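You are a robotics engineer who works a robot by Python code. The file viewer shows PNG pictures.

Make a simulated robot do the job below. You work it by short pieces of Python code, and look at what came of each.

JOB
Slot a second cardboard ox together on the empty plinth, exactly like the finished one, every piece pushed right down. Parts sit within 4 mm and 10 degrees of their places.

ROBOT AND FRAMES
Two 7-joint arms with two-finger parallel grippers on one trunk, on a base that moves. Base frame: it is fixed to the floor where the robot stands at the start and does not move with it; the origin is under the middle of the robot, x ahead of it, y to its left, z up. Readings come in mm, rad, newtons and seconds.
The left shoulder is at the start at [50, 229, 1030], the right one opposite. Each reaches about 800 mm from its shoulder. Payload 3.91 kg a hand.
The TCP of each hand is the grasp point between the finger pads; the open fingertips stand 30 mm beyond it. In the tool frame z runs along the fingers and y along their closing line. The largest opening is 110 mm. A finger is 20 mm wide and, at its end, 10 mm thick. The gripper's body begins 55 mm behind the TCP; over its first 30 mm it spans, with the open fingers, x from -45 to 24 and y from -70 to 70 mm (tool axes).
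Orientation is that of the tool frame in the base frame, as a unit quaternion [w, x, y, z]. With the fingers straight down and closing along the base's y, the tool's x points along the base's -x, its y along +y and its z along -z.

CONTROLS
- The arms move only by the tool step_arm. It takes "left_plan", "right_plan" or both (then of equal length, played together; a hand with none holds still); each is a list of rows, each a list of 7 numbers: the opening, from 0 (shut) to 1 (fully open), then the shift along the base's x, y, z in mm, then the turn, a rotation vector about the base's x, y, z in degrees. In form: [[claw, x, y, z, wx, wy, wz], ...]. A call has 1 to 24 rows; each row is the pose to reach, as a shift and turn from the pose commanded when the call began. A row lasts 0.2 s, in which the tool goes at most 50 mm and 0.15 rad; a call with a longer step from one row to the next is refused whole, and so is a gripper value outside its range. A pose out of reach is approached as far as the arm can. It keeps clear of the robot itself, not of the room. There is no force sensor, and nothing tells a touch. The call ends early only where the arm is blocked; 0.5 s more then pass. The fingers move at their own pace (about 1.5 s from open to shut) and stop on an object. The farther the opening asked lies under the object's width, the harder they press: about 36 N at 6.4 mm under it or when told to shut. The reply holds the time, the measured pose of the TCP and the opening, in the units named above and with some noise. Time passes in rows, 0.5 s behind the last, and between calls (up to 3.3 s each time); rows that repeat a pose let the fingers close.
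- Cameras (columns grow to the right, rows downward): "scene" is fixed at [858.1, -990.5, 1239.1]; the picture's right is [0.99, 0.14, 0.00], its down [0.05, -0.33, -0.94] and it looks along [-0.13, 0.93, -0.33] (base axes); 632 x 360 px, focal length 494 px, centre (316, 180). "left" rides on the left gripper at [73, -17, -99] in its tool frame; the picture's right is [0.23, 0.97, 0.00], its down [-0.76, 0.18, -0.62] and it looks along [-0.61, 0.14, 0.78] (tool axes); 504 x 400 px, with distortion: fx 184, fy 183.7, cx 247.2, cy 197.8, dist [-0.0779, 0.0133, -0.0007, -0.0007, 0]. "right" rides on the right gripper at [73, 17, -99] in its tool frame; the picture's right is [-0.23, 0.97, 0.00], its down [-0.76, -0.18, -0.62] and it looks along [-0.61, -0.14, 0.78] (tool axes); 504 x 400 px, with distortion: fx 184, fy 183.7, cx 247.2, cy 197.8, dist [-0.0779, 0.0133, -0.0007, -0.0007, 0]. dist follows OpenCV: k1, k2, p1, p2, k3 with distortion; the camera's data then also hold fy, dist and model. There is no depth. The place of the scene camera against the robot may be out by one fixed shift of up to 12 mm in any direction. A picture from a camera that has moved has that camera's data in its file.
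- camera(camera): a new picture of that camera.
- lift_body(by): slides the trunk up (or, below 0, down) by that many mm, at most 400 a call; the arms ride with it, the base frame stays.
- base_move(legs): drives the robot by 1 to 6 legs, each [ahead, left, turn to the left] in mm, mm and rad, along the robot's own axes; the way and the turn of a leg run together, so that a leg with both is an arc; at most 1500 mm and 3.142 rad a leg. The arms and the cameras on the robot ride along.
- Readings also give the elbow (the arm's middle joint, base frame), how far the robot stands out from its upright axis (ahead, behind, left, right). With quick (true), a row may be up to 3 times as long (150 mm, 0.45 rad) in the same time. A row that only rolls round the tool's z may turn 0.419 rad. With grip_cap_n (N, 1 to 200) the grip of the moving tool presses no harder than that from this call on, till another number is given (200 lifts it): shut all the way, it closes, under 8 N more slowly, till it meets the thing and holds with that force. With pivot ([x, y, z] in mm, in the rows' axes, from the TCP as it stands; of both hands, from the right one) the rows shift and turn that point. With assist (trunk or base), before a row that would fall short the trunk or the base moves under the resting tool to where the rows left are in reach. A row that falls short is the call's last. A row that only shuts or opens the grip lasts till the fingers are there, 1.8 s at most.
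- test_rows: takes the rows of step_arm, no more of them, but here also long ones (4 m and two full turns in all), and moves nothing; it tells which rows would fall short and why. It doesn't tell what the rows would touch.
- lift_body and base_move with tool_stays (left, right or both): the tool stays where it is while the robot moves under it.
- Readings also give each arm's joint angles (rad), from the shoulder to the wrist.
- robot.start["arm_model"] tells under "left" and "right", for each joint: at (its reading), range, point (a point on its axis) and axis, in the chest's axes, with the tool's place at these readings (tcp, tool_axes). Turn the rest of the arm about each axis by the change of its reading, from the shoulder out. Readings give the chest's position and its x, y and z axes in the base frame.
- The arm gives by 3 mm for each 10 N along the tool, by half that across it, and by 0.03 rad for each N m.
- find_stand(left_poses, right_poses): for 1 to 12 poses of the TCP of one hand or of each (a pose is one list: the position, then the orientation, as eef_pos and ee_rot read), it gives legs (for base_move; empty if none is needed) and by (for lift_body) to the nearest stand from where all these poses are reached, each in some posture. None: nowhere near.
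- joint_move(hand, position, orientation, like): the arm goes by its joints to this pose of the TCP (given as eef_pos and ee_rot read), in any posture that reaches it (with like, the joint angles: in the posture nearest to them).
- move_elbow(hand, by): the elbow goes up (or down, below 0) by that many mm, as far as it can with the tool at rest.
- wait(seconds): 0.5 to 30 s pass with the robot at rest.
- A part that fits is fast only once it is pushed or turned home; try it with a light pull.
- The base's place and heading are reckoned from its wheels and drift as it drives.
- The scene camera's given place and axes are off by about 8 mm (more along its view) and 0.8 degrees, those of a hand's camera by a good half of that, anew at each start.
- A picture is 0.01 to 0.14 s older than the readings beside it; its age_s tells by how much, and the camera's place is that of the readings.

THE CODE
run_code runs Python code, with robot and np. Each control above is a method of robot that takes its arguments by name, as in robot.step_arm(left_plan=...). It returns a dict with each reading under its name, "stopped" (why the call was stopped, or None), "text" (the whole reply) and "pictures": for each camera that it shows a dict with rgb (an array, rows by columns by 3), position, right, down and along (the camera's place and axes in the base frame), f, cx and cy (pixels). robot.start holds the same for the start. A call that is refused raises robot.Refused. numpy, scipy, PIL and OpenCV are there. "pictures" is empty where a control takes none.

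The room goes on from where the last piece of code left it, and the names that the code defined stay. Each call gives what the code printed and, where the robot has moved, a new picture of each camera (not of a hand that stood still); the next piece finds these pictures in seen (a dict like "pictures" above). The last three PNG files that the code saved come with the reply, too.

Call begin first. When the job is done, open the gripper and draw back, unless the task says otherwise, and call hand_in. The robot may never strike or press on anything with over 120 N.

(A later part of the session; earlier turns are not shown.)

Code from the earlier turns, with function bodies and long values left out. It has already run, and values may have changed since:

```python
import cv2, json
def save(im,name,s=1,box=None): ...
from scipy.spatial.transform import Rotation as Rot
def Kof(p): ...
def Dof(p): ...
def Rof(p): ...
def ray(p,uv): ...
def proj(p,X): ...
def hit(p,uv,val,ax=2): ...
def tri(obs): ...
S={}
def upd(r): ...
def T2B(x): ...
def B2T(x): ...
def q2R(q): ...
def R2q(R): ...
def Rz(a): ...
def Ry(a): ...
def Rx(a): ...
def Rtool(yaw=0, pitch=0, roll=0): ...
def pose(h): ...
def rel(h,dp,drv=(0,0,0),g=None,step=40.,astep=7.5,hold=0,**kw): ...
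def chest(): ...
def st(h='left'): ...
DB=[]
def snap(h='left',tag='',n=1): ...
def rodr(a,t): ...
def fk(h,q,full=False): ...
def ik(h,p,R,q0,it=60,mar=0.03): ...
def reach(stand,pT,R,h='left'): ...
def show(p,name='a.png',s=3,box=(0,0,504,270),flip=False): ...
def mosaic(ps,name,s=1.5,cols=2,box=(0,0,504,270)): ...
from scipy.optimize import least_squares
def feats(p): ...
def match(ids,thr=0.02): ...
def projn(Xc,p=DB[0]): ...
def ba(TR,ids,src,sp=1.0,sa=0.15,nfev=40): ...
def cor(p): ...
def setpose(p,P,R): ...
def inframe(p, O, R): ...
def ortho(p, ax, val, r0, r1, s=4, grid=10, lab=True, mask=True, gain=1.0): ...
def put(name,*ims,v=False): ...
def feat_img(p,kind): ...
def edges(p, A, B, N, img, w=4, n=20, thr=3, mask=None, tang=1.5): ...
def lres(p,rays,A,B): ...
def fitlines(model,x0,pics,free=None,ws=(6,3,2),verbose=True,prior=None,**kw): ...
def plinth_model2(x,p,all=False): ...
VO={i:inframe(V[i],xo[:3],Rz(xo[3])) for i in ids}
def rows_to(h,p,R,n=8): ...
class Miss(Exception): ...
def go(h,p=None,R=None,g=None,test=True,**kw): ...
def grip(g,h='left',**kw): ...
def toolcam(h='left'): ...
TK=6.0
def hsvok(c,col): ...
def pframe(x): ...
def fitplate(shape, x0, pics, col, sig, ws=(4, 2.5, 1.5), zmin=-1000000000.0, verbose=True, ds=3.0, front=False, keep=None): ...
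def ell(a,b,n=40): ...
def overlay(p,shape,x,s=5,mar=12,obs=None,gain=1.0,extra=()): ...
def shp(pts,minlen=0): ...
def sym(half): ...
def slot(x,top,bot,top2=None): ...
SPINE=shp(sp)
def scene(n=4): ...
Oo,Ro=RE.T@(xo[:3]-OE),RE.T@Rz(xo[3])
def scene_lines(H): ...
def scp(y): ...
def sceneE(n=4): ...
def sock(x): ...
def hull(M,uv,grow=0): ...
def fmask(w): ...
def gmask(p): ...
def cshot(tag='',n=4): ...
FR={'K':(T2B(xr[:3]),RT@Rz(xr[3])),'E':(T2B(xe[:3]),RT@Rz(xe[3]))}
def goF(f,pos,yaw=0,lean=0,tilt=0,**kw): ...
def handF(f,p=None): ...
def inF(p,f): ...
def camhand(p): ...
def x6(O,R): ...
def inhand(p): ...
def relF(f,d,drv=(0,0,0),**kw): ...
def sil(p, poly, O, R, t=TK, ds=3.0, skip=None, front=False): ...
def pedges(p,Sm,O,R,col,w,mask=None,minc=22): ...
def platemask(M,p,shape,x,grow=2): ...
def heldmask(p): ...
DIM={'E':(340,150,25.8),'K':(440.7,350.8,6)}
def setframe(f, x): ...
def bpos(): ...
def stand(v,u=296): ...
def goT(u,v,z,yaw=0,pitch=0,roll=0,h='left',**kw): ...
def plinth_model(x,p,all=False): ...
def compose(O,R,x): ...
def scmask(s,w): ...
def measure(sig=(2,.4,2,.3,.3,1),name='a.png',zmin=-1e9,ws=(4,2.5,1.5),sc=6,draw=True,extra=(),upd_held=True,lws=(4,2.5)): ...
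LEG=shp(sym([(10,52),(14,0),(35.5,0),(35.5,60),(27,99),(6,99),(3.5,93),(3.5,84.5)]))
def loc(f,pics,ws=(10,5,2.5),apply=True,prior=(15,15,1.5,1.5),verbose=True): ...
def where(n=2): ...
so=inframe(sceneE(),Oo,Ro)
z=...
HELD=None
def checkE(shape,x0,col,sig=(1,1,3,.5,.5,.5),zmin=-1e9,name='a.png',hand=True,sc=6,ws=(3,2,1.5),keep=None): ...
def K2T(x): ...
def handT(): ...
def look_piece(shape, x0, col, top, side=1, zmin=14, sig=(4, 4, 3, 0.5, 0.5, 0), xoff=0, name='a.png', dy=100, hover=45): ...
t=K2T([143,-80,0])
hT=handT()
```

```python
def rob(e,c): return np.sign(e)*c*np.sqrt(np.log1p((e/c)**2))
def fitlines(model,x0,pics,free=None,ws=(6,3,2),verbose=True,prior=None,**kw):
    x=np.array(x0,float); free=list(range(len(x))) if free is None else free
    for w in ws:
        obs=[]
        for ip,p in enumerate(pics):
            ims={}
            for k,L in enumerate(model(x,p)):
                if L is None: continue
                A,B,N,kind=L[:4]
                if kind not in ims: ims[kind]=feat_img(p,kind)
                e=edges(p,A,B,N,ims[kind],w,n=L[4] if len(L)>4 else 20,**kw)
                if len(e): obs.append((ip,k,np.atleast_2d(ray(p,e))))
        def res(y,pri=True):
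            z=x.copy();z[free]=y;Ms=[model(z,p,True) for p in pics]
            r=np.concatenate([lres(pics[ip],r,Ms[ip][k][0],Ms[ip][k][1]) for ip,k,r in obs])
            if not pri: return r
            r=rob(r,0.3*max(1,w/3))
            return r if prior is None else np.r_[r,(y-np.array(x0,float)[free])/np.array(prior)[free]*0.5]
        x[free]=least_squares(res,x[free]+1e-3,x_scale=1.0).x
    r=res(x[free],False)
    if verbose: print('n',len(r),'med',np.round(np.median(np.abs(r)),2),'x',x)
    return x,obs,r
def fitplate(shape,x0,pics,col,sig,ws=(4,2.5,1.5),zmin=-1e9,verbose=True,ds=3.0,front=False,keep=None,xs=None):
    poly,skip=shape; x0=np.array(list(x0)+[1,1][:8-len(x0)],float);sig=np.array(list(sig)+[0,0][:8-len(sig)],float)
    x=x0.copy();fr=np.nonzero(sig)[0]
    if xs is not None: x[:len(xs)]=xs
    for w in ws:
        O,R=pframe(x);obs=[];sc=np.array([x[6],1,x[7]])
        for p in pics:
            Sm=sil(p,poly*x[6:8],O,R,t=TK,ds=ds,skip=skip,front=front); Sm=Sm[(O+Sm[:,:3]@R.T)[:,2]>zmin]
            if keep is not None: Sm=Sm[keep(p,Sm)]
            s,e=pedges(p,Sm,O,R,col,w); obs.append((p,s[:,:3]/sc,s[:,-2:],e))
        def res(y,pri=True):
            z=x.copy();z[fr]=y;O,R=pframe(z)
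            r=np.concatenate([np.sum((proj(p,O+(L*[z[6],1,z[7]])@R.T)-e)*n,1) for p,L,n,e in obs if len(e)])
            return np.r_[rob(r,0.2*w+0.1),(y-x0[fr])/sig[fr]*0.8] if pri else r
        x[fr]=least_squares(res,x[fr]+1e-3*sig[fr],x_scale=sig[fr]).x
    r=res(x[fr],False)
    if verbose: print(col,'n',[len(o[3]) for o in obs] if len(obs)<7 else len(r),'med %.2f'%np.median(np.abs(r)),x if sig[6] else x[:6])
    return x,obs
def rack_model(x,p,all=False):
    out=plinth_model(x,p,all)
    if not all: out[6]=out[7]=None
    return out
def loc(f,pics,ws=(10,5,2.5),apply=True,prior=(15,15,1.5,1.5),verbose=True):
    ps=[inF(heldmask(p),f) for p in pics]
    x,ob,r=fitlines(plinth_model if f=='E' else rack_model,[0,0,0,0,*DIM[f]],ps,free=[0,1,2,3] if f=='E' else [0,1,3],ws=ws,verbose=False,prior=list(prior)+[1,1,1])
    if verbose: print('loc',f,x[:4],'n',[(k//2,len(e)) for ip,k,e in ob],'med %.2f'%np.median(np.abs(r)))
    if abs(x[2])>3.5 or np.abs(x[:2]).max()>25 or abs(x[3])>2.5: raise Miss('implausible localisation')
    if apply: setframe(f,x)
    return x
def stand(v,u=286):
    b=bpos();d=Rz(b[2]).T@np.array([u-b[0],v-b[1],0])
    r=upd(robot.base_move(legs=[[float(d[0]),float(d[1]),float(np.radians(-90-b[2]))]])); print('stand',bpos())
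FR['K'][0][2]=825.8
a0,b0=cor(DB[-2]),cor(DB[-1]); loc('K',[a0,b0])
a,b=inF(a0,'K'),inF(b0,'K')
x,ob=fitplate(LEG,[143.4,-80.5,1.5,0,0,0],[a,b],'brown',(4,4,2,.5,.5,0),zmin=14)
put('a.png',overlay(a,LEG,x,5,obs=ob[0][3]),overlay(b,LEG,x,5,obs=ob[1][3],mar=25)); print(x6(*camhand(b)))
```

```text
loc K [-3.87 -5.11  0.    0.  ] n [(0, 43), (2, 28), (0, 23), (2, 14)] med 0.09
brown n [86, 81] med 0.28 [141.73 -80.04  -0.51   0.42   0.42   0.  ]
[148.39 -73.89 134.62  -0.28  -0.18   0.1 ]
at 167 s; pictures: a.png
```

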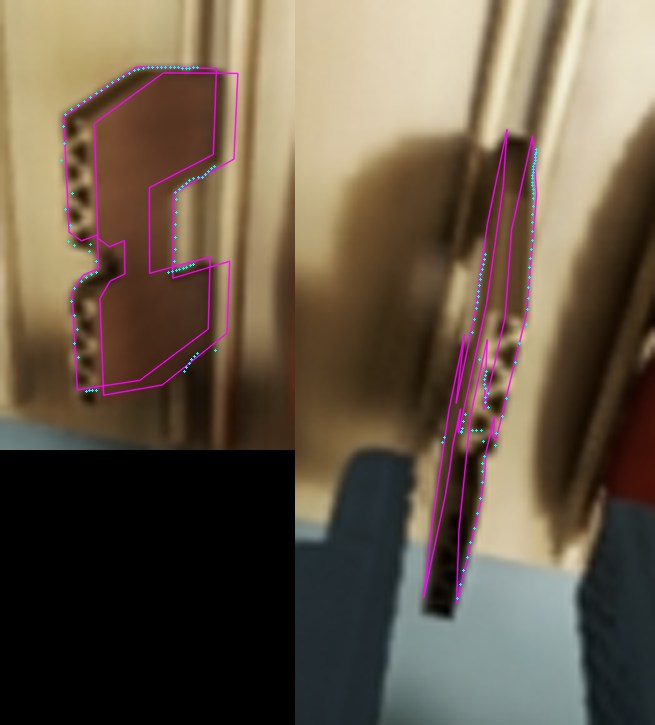

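```python
def take(shape,x,col,hp,zt,xoff=0,lift=130,cap=30,ytop=None,name='a.png'):
    # x piece pose in K, hp present hand pose in K, zt TCP height at the grip
    global HELD
    y=x[1] if ytop is None else ytop
    relF('K',[x[0]+xoff-hp[0],y-hp[1],0],[0,0,-hp[3]])
    relF('K',[0,0,zt-hp[2]],step=15)
    c=inF(cshot('pick'),'K'); hc=x6(*camhand(c)); print('at grip',hc)
    w=grip(0,grip_cap_n=cap); print('width',w)
    if not 3.5<w<7: raise Miss('bad grip')
    HELD=dict(shape=shape,col=col,x=np.array([x[0]-hc[0],0,x[2]-hc[2],0,0,0.]))
    relF('K',[0,0,24],step=8); relF('K',[0,0,lift-24],step=30); e=cshot('held'); print('held',HELD['x'],e['w'])
    put(name,overlay(c,shape,x,4,mar=25),overlay(inhand(e),shape,HELD['x'],4,mar=25))
x[0]=142.6;x[2]=1.3
take(LEG,x,'brown',x6(*camhand(b)),100,ytop=-80.6)
goT(800,20,1120,4); stand(-40)
goF('E',[33.5,0,160],-90); loc('E',[cshot('place')]); goF('E',[33.5,0,124],-90); st()
px,hp=measure(sig=(2,0,.7,0,0,.4),ws=(3,2,1.5),extra=sock(33.5),name='b.png',zmin=30)
```

```text
at grip [141.01 -81.36 100.8    0.21  -0.02   0.08]
width 5.4
held [  1.59   0.   -99.5    0.     0.     0.  ] 5.3
stand [286.15 -24.1  -90.3 ]
loc E [ 1.46  2.11 -0.2   0.04] n [(0, 18), (1, 8), (2, 42), (3, 31)] med 0.08
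left T [ 697.58 -491.17  969.7 ] rpy [ 3.84 -0.32 -0.18] w 5.3 q [0.616, 0.995, -0.534, 1.587, -2.04, 1.726, -1.206] elb [ 767.62 -201.08 1121.4 ]
loc E [ 0.01 -0.91  0.02 -0.04] n [(0, 18), (1, 7), (2, 42), (3, 28)] med 0.10
brown n [45, 105] med 0.38 [  0.06   0.   -99.44   0.     0.     0.04]
hand [ 34.72  -0.47 123.12 -90.12  -0.1   -0.3 ] read [ 34.75  -0.37 122.54 -90.09  -0.18  -0.32] 
piece [ 34.55  -1.05  23.67 -90.12  -0.1   -0.26]
at 182 s; pictures: scene, right, left, a.png, b.png
```

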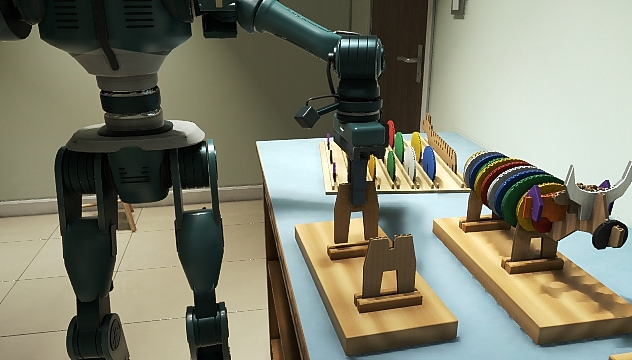

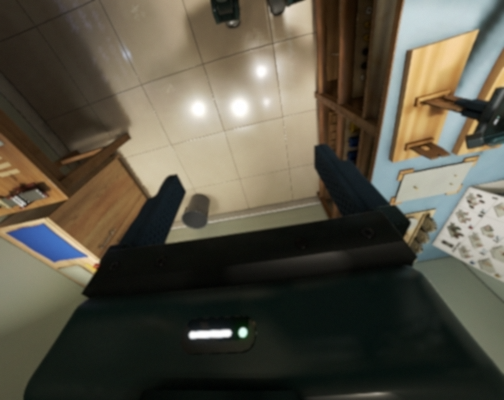

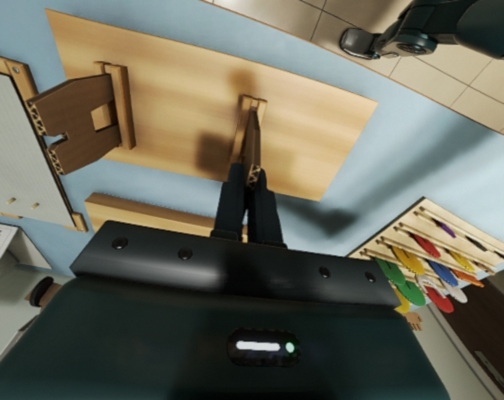

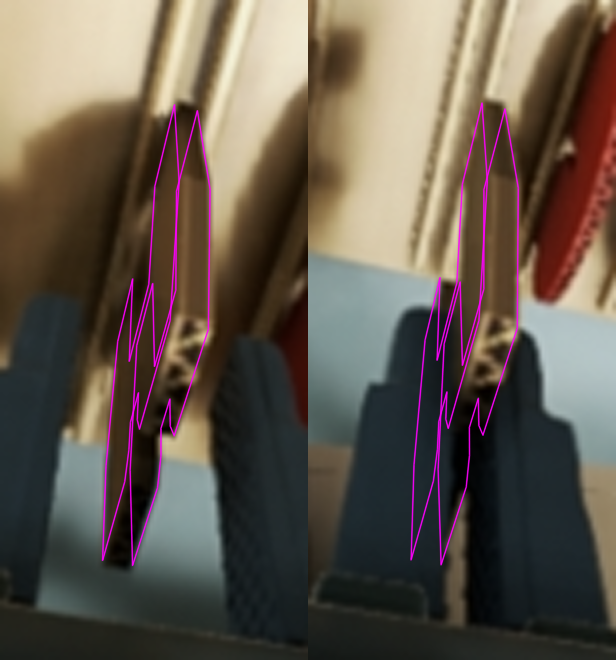

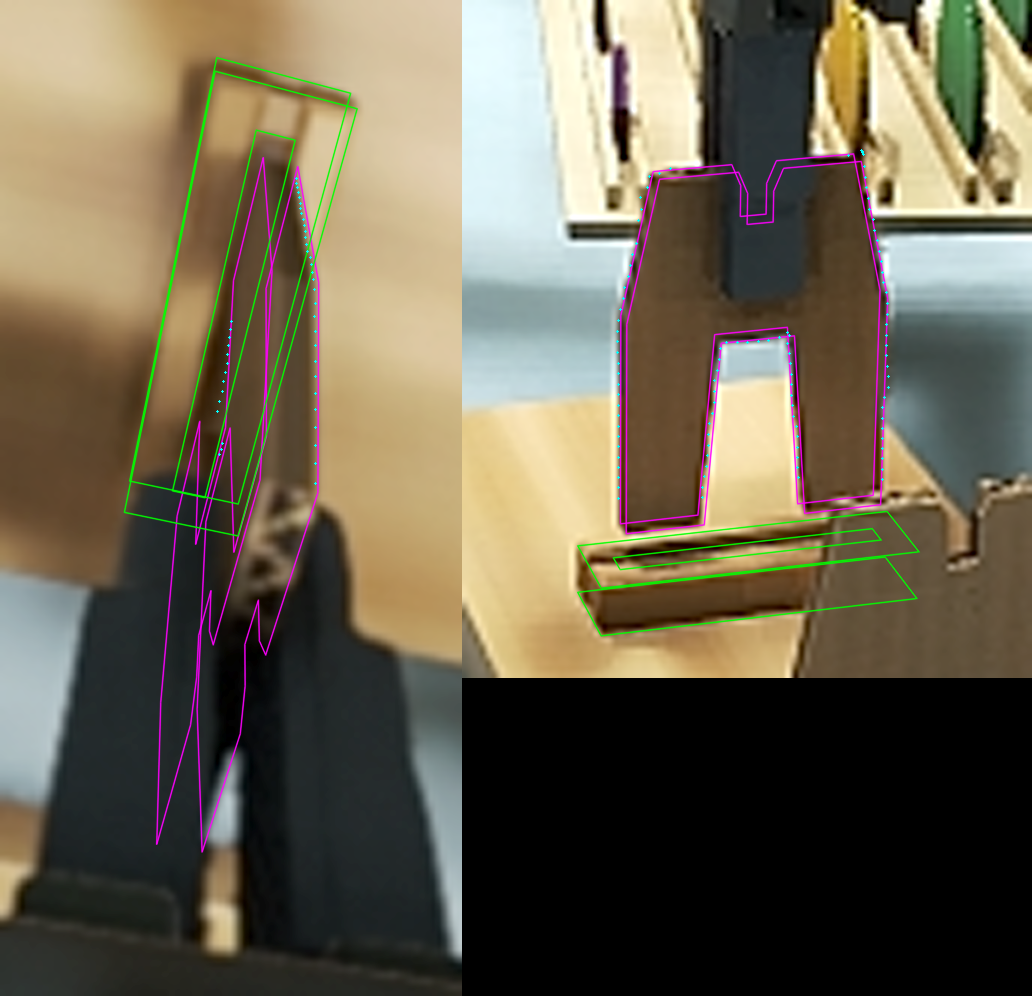

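```python
def descend(zend,steps=3.0,lag=2.5,over=3.0,fast=None):
    # lower the hand (seen height) to zend, then 'over' more; stop at a lag
    h,c=where(); z=h[2]; print('start',h); log=[]
    while z>zend-over+1e-6:
        d=min(steps if (fast is None or z>fast[0] or z-fast[2]<fast[1]) else fast[2],z-(zend-over))
        relF('E',[0,0,-d]); z-=d; h,c=where(); log.append('%.1f/%.1f(%.1f,%.1f)'%(z,h[2],h[0],h[1]))
        if h[2]-z>lag: break
    print(' '.join(log)); print('end',h,'w',S['left_gripper_width'],'short by %.1f'%(h[2]-zend))
    return h,z
def align(px,target,yaw=-90,tilt=True,hp=None):
    # move so that the piece's origin goes to target (x,y) and it stands upright
    O,R=pframe(px); Rt=Rz(yaw); drv=Rot.from_matrix(Rt@R.T).as_rotvec(degrees=True)
    if not tilt or np.linalg.norm(drv)<0.2: drv=drv*0
    arm=O-hp[:3]; sw=Rot.from_rotvec(drv,degrees=True).apply(arm)-arm
    d=np.array([target[0]-px[0],target[1]-px[1],0])-sw*[1,1,0]
    print('align',d,drv); relF('E',d,drv)
align(px,(33.8,0.3),hp=hp); relF('E',[0,0,-6.5])
px,hp=measure(sig=(1,0,.3,0,0,.3),ws=(2,1.5),draw=False,zmin=22)
if np.hypot(px[0]-33.8,px[1]-.3)>0.5: align(px,(33.8,0.3),hp=hp,tilt=False)
h,z=descend(100.4)
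```

```text
align [-0.92  0.9   0.  ] [ 0.26 -0.1   0.12]
loc E [-0.26 -0.52  0.81  0.01] n [(0, 18), (1, 7), (2, 42), (3, 28)] med 0.10
brown n [45, 106] med 0.33 [ -0.02   0.   -99.47   0.     0.     0.13]
hand [ 32.92   0.98 117.18 -89.64   0.01   0.19] read [ 32.15   0.52 117.43 -89.63   0.04   0.22] 
piece [ 32.92   1.33  17.71 -89.64   0.01   0.32]
align [ 0.88 -1.03  0.  ] [-0.  0. -0.]
start [ 33.69   0.56 117.16 -89.62   0.06   0.23]
114.2/114.2(33.6,0.7) 111.2/112.3(33.5,0.4) 108.2/112.2(33.3,0.0)
end [ 33.31   0.03 112.2  -89.62   0.03   0.53] w 5.3 short by 11.8
at 188 s; pictures: scene, left
```

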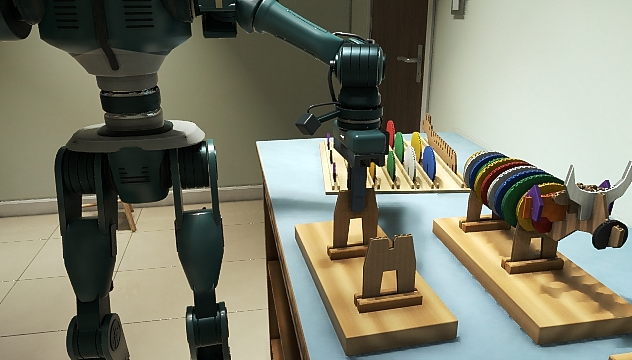

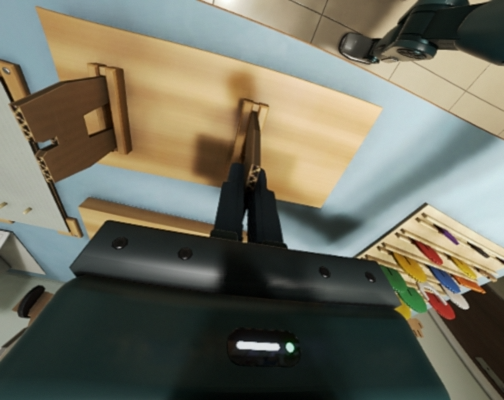

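```python
relF('E',[0,0,6]); relF('E',[0,-0.9,0],[-0.25,0,-0.3])
px,hp=measure(sig=(1,0,.3,0,0,.3),ws=(2,1.5),zmin=22,extra=sock(33.8))
h,z=descend(100.4)
```

```text
loc E [ 1.01  0.01 -0.71 -0.1 ] n [(0, 18), (1, 7), (2, 42), (3, 28)] med 0.13
brown n [44, 102] med 0.30 [  0.21   0.   -99.45   0.     0.     0.11]
hand [ 33.62   0.81 114.29 -90.12  -0.06  -0.32] read [ 33.51   1.13 114.14 -90.12  -0.04  -0.23] 
piece [ 33.51   0.05  14.85 -90.12  -0.06  -0.21]
start [ 33.51   0.83 114.37 -90.12  -0.07  -0.31]
111.4/111.6(33.1,0.2) 108.4/107.9(33.4,0.5) 105.4/104.9(33.3,-0.1) 102.4/102.1(33.4,-0.1) 99.4/100.5(33.5,-0.0) 97.4/100.4(33.4,-0.1)
end [ 33.44  -0.06 100.45 -90.06  -0.1    0.03] w 5.3 short by 0.0
at 197 s; pictures: scene, left, a.png
```

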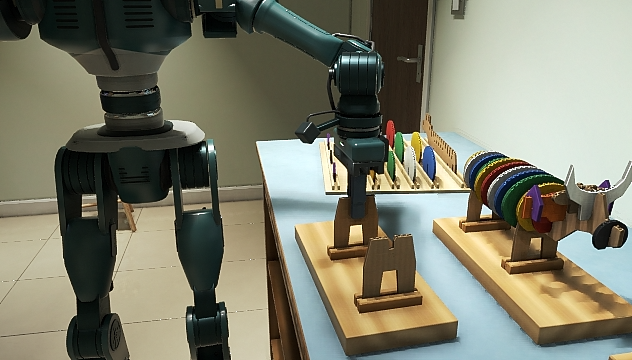

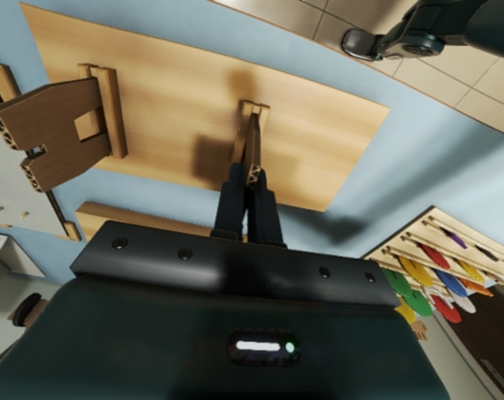

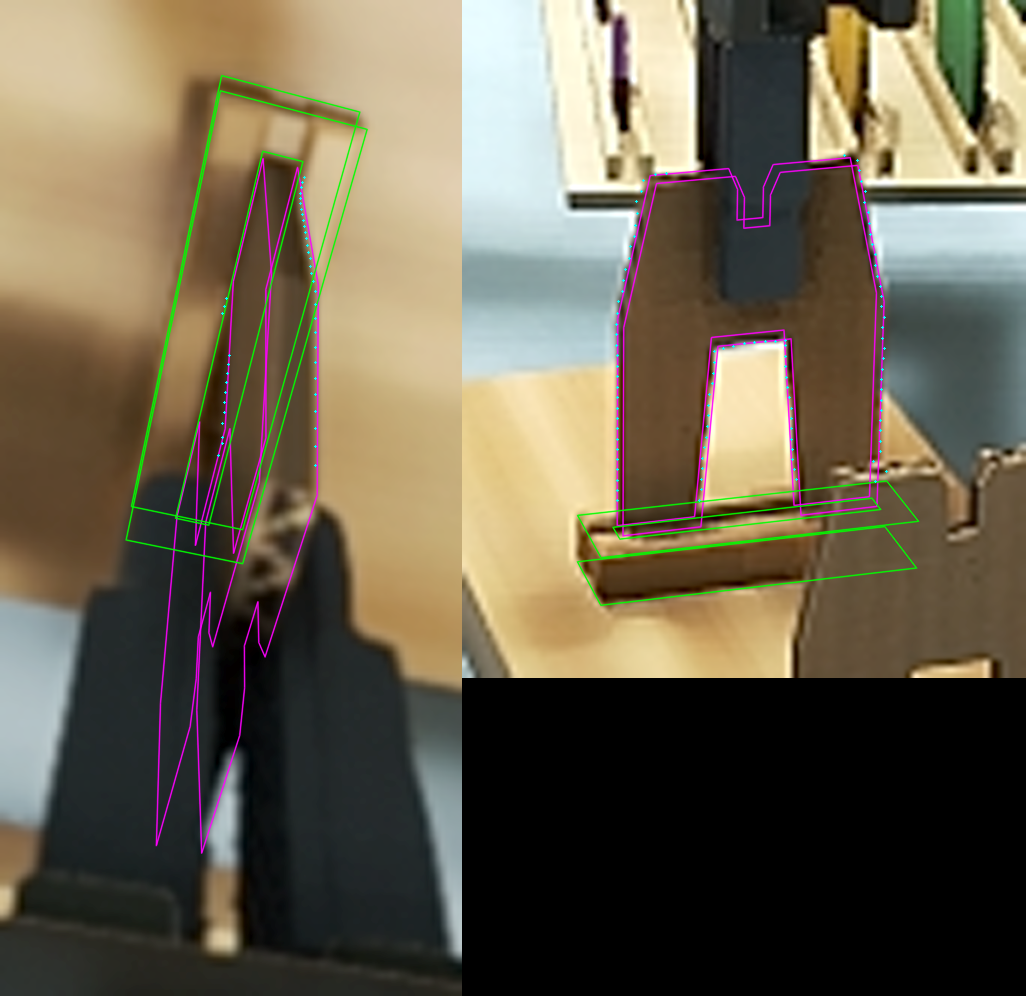

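```python
def elbow_up(zmin=1230):
    z=S['left_elbow'][2]
    if z<zmin:
        upd(robot.move_elbow(hand='left',by=float(zmin+50-z))); print('elbow',z,'->',S['left_elbow'][2])
relF('E',[0,0,2.5]); print(grip(16/110)); relF('E',[0,0,50],step=15); HELD=None
xl2=checkE(LEG,[33.5,0,1,-90,0,0],'brown',zmin=17,name=None)
relF('E',[0,0,110]); grip(30/110); elbow_up()
t=K2T([-6,-150,0]); print(t)
stand(t[1]+50+80,u=292)
goT(880,t[1]-20,1100,50); st()
goF('K',[10,-40,215],0); a0=cshot('pick'); goF('K',[-140,-40,215],0); a1=cshot('pick'); loc('K',[a0,a1])
goF('K',[-6.2,-150,110],0); b0=cshot('pick'); st()
ps=[inF(p,'K') for p in (a0,a1,b0)]
x,ob=fitplate(SPINE,[44.3,-150,-67.5,0,0,0],ps,'brown',(4,4,2,.5,.5,.3),zmin=14); hp=x6(*camhand(ps[-1])); print(hp)
put('a.png',*[overlay(p,SPINE,x,4,obs=o[3],mar=15) for p,o in zip(ps,ob)])
```

```text
15.1
brown n [115, 68] med 0.21 [ 32.72   0.08   1.47 -90.11  -0.01  -0.1 ]
elbow 1196.6 -> 1278.4
[1062.3    18.69  825.8 ]
stand [290.69 145.43 -89.75]
left T [ 878.73   -8.13 1099.3 ] rpy [49.98  0.32 -0.06] w 30.5 q [1.679, 2.244, -1.508, 1.944, -1.574, 1.73, -1.005] elb [ 769.92  269.43 1242.  ]
loc K [ 2.33 -0.72  0.    0.13] n [(0, 14), (2, 49), (1, 43), (2, 36)] med 0.13
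left T [1061.87   18.26  935.6 ] rpy [82.39  0.16  0.01] w 30.5 q [1.848, 1.861, -2.253, 0.902, -1.363, 1.196, -1.112] elb [ 818.73  163.63 1231.7 ]
brown n [342, 220, 186] med 0.39 [  44.16 -151.16  -68.33   -0.21   -0.18    0.09]
[  -5.91 -151.    110.17   -0.07    0.03    0.27]
at 213 s; pictures: scene, right, left, a.png
```

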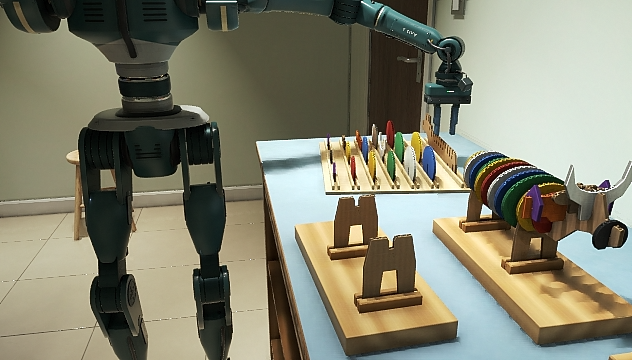

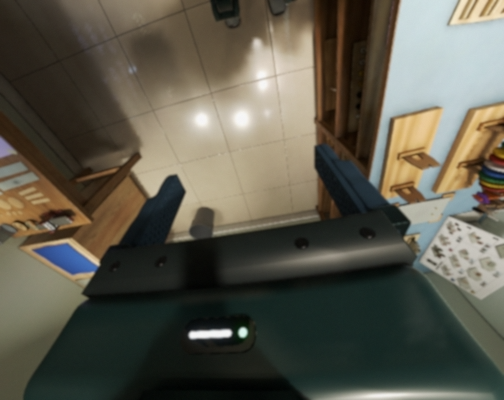

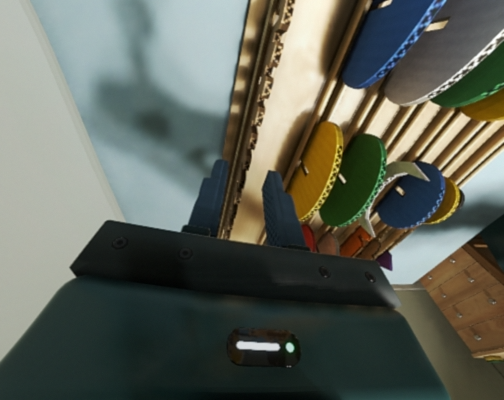

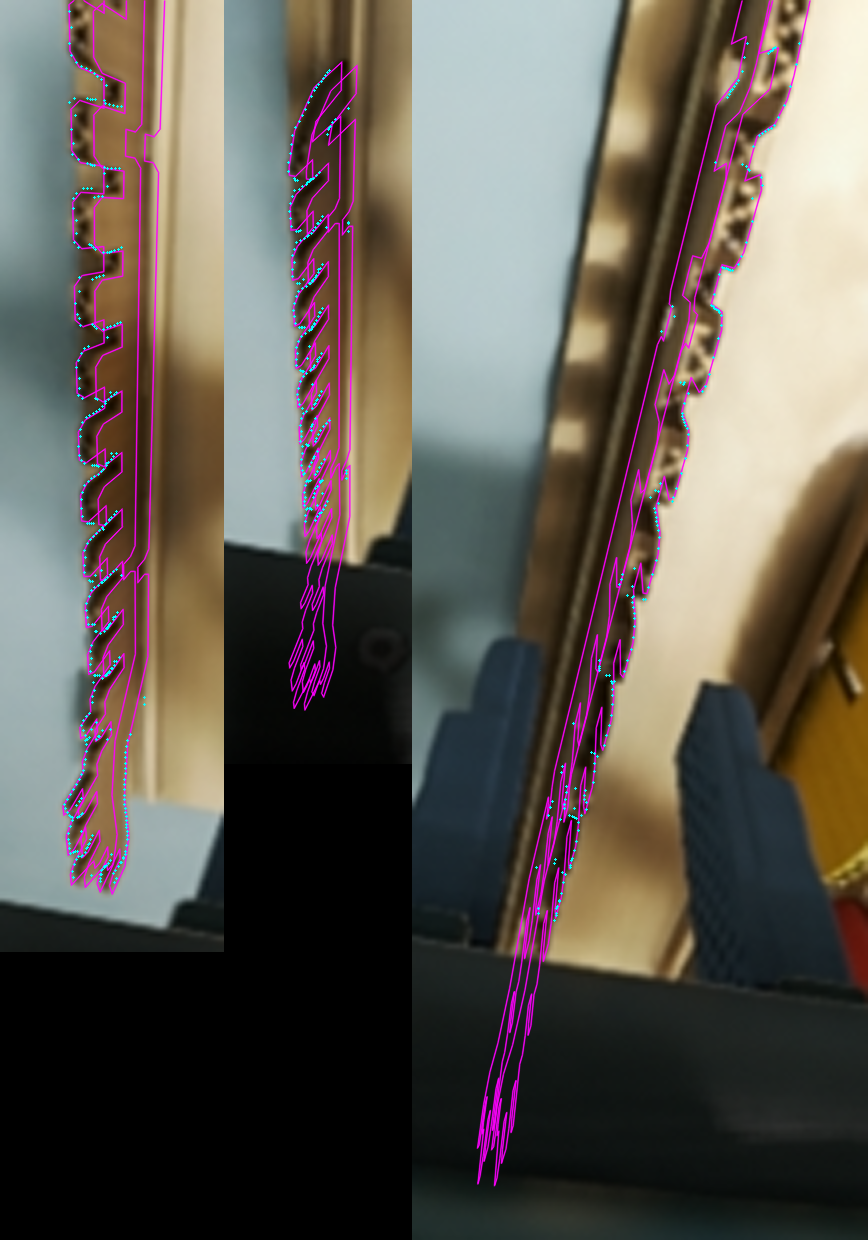

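```python
take(SPINE,x,'brown',hp,54,xoff=-50.5,ytop=-150.9,lift=170,cap=36)
goT(900,-100,1060,88); elbow_up(); goT(740,-230,1060,93.7); elbow_up(); st()
stand(-90); elbow_up()
goF('E',[-50.5,0,190],0); loc('E',[cshot('place')]); st()
px,hp=measure(sig=(1.5,.3,1,.3,.3,.3),ws=(3,2,1.5),name='b.png',sc=4)
```

```text
at grip [  -7.94 -148.26   55.13    0.      0.07   -0.06]
width 5.5
held [  52.1     0.   -123.46    0.      0.      0.  ] 5.4
elbow 1204.5 -> 1278.7
left T [ 738.09 -229.38 1058.4 ] rpy [93.92 -0.19  0.13] w 5.4 q [1.41, 1.517, -1.466, 1.88, -1.59, 1.524, 0.426] elb [ 826.65   55.59 1263.3 ]
stand [284.32 -90.31 -90.05]
loc E [-1.61  1.66  0.91 -0.24] n [(0, 4), (1, 9), (2, 27), (3, 42)] med 0.07
left T [ 707.31 -571.99 1038.9 ] rpy [94.17 -0.06 -0.09] w 5.4 q [1.386, 1.152, -1.447, 1.506, -1.641, 1.524, 0.417] elb [ 785.99 -282.12 1242.7 ]
loc E [0.08 0.01 0.07 0.01] n [(0, 4), (1, 9), (2, 27), (3, 42)] med 0.07
brown n [115, 253] med 0.28 [  52.45    0.01 -123.15   -0.21    0.1    -0.03]
hand [-47.62  -2.73 190.36   0.32  -0.04  -0.05] read [-47.24  -3.7  191.28   0.37  -0.09  -0.06] 
piece [ 4.93 -2.51 67.24  0.11  0.06 -0.08]
at 229 s; pictures: scene, right, left, a.png, b.png
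```

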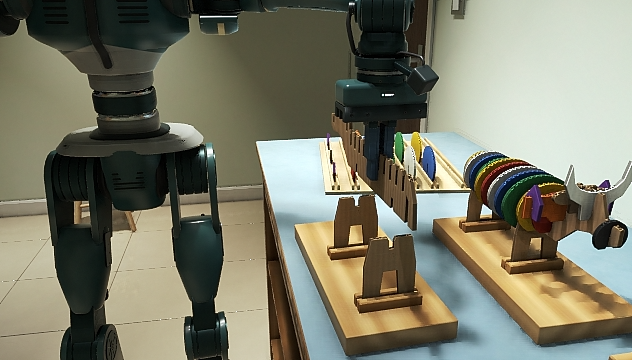

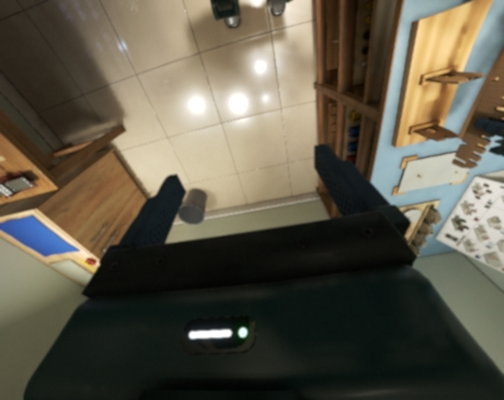

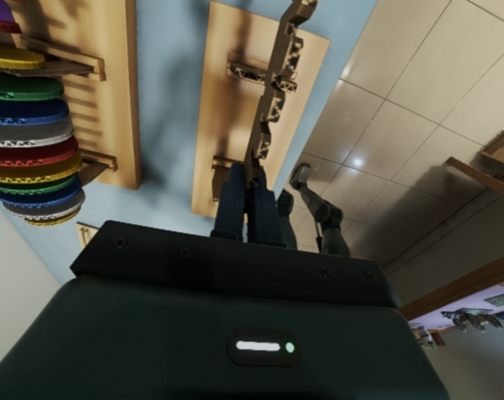

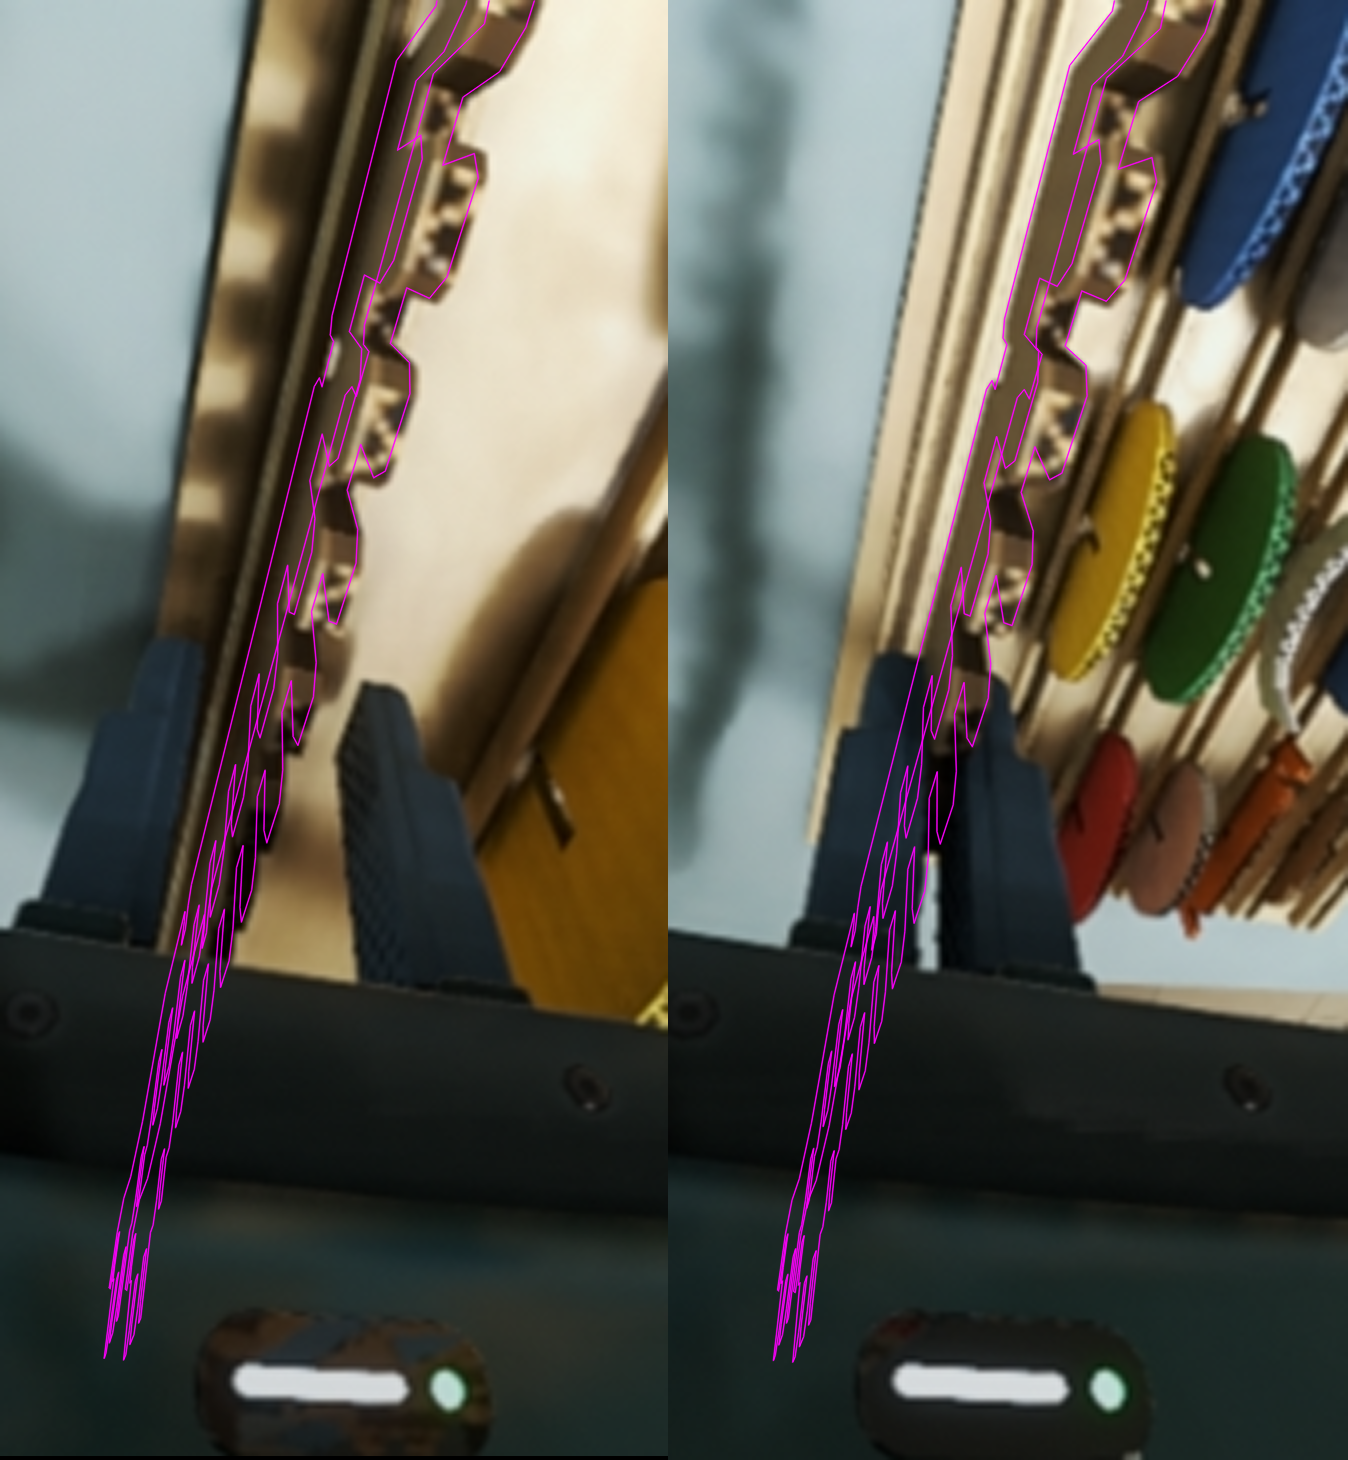

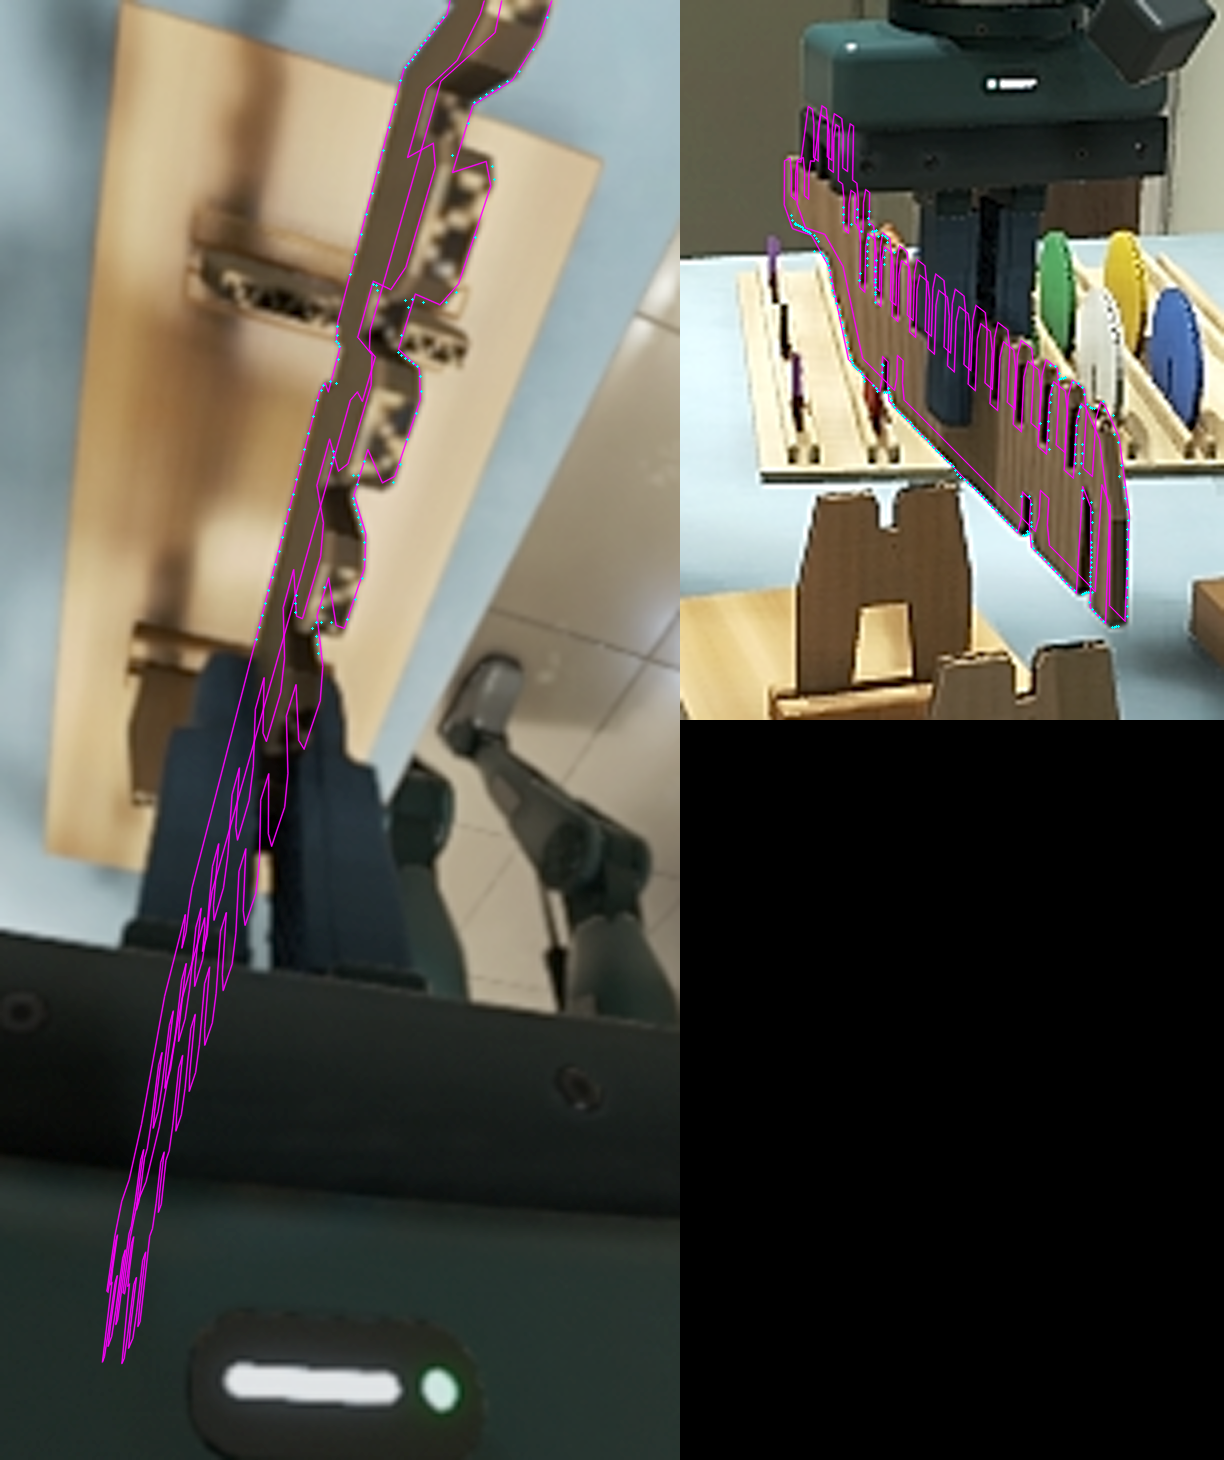

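```python
align(px,(0,0.2),yaw=0,hp=hp); relF('E',[0,0,34-px[2]],step=12)
px,hp=measure(sig=(.5,0,.5,.2,0,.2),ws=(2,1.5),draw=False)
a=inF(cor(DB[-1]),'E'); s=sceneE()
for xx in (-113.5,33.5): fitplate(LEG,[xx,0,1.3,-90,0,0],[s],'brown',[0,2,0,0,0,0],ws=(2,1.5),zmin=17)
fitplate(SPINE,px,[s],'brown',[0,2,0,0.3,0,0],ws=(2,1.5))
put('a.png',ortho(a,2,100,(-140,-60),(-45,45),6),cv2.resize(s['rgb'][150:310,320:440],None,fx=5,fy=5,interpolation=cv2.INTER_CUBIC))
```

```text
align [-4.93  2.71  0.  ] [-0.  0. -0.]
loc E [ 0.63  0.52 -0.71  0.07] n [(1, 8), (2, 24), (3, 41)] med 0.04
brown n [114, 186] med 0.30 [  52.51    0.   -123.08   -0.16    0.     -0.05]
hand [-52.95   1.03 155.95   0.28  -0.05  -0.11] read [-53.09   0.36 155.79   0.3   -0.09  -0.06] 
piece [-0.19  1.18 32.97  0.12 -0.05 -0.16]
brown n [107] med 0.21 [-113.5    0.1    1.3  -90.     0.     0. ]
brown n [88] med 0.13 [ 33.5    0.05   1.3  -90.     0.     0.  ]
brown n [332] med 0.29 [-0.19  0.78 32.97 -0.07 -0.05 -0.16]
at 232 s; pictures: scene, left, a.png
```

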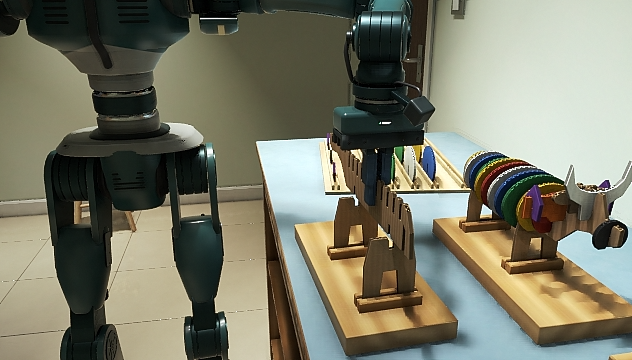

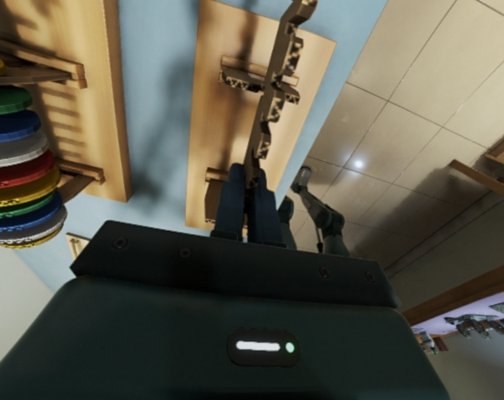

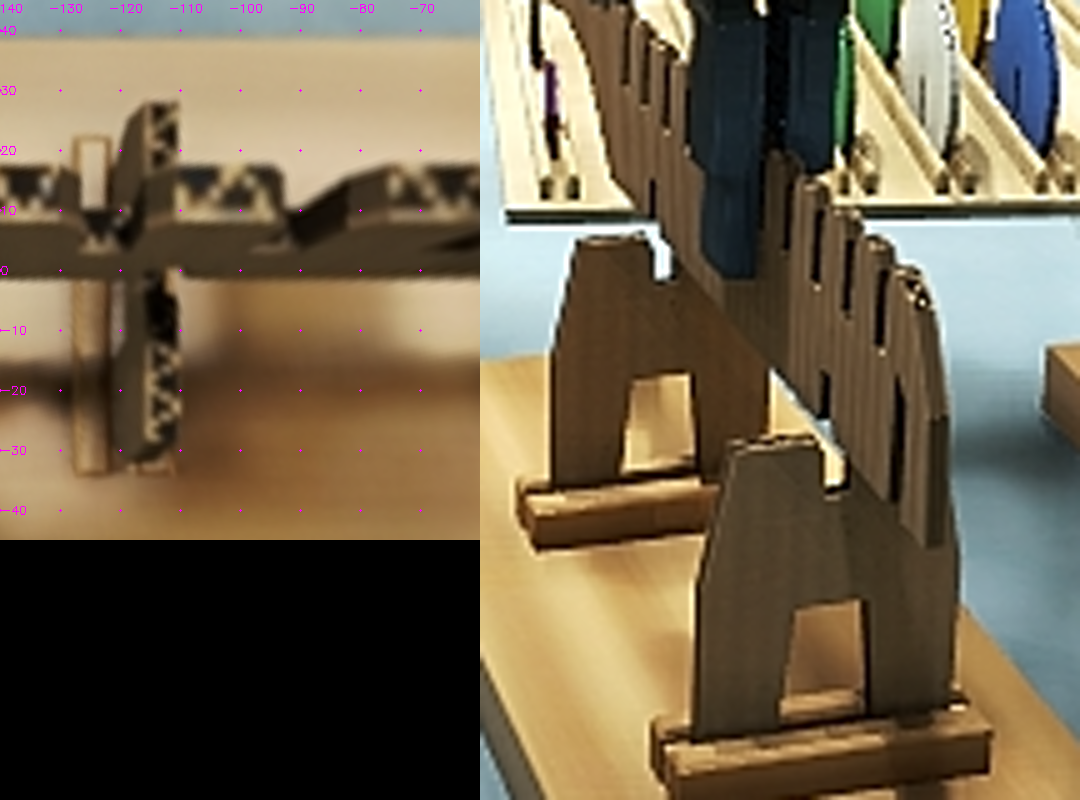

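```python
relF('E',[0.2,-0.7,0])
h,z=descend(123.1,steps=3)
px,hp=measure(sig=(1,0,1,.2,0,.4),ws=(2,1.5),draw=False,upd_held=False)
```

```text
start [-53.08   0.03 156.05   0.28  -0.07  -0.08]
153.1/151.9(-53.0,0.0) 150.1/149.5(-52.8,1.0) 147.1/146.3(-52.7,1.2) 144.1/143.9(-52.9,1.0) 141.1/140.8(-52.9,1.0) 138.1/137.0(-53.0,0.5) 135.1/134.8(-52.9,0.5) 132.1/131.7(-52.9,0.5) 129.1/128.7(-52.9,0.6) 126.1/125.6(-54.0,0.8) 123.1/122.7(-53.1,0.6) 120.1/122.0(-53.6,0.7)
end [-53.59   0.68 122.02   0.3   -0.07  -0.05] w 5.4 short by -1.1
loc E [-0.98 -0.64 -0.62  0.  ] n [(1, 6), (2, 22), (3, 35)] med 0.06
brown n [111, 136] med 0.31 [  52.62    0.   -122.69   -0.13    0.     -0.06]
hand [-53.67   0.71 121.98   0.28  -0.07  -0.05] read [-53.07   0.73 122.61   0.3   -0.09  -0.06] 
piece [-0.93  0.82 -0.65  0.15 -0.07 -0.11]
at 245 s; pictures: scene, left
```

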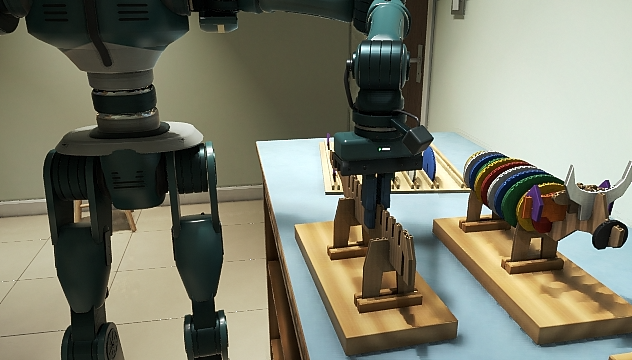

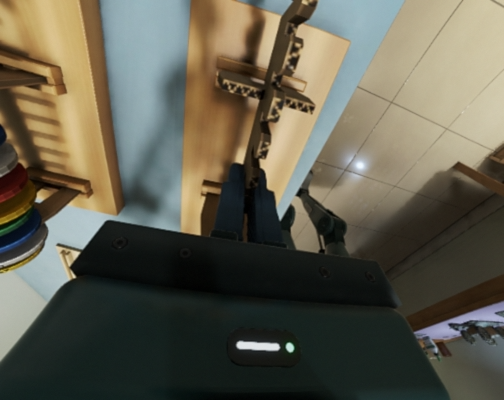

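```python
relF('E',[0,0,-2]); print(where()[0]); relF('E',[0,0,3.3]); print(grip(18/110)); relF('E',[0,0,100],step=15); HELD=None
grip(1.0)
ps=[]
for xx in (-70,60):
    goF('E',[xx,70,225],-90); a=cshot('spine'); c=loc('E',[a],ws=(5,2.5),prior=(5,5,2,.5)); ps.append(inF(a,'E'))
for p in ps: xs_,ob=fitplate(SPINE,[0,.3,0,0,0,0],[p],'brown',(2,0,2,0,0,.3),ws=(2,1.5))
s=sceneE(); fitplate(SPINE,[0,.3,0,0,0,0],[s],'brown',(0,2,1,.3,.5,0),ws=(2,1.5))
xsp,ob=fitplate(SPINE,[0,.3,0,0,0,0],ps+[s],'brown',(2,2,2,.3,.5,.3),ws=(2,1.5))
im=np.hstack([ortho(ps[0],1,3,(-185,0),(60,170),4,gain=1.2,grid=0),ortho(ps[1],1,3,(0,195),(60,170),4,gain=1.2,grid=0)])
cv2.polylines(im,[np.c_[(SPINE[0][:,0]+185)*4*16,(170-SPINE[0][:,1])*4*16].astype(np.int32)],True,(255,0,255),1,cv2.LINE_AA,4)
put('a.png',im); st()
```

```text
[-53.96   0.78 121.99   0.28  -0.09  -0.06]
18.3
loc E [ 0.88  3.22  0.72 -0.  ] n [(0, 15), (1, 11), (3, 14)] med 0.16
loc E [-0.48 -1.13  0.17 -0.06] n [(0, 18), (1, 11), (3, 9)] med 0.07
brown n [316] med 0.35 [-0.17  0.3   3.52  0.    0.   -0.  ]
brown n [371] med 0.40 [ 0.46  0.3   1.57  0.    0.   -0.22]
brown n [416] med 0.31 [ 0.    0.61 -0.92 -0.13 -0.09  0.  ]
brown n [307, 395, 357] med 0.33 [-0.26 -1.07 -0.17  0.15  0.31  0.08]
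left T [ 623.55 -470.22 1072.3 ] rpy [ 3.84 -0.04  0.23] w 110.1 q [1.433, 1.328, -1.431, 2.073, -1.593, 1.595, -0.768] elb [ 809.14 -234.59 1254.6 ]
at 256 s; pictures: scene, left, a.png
```

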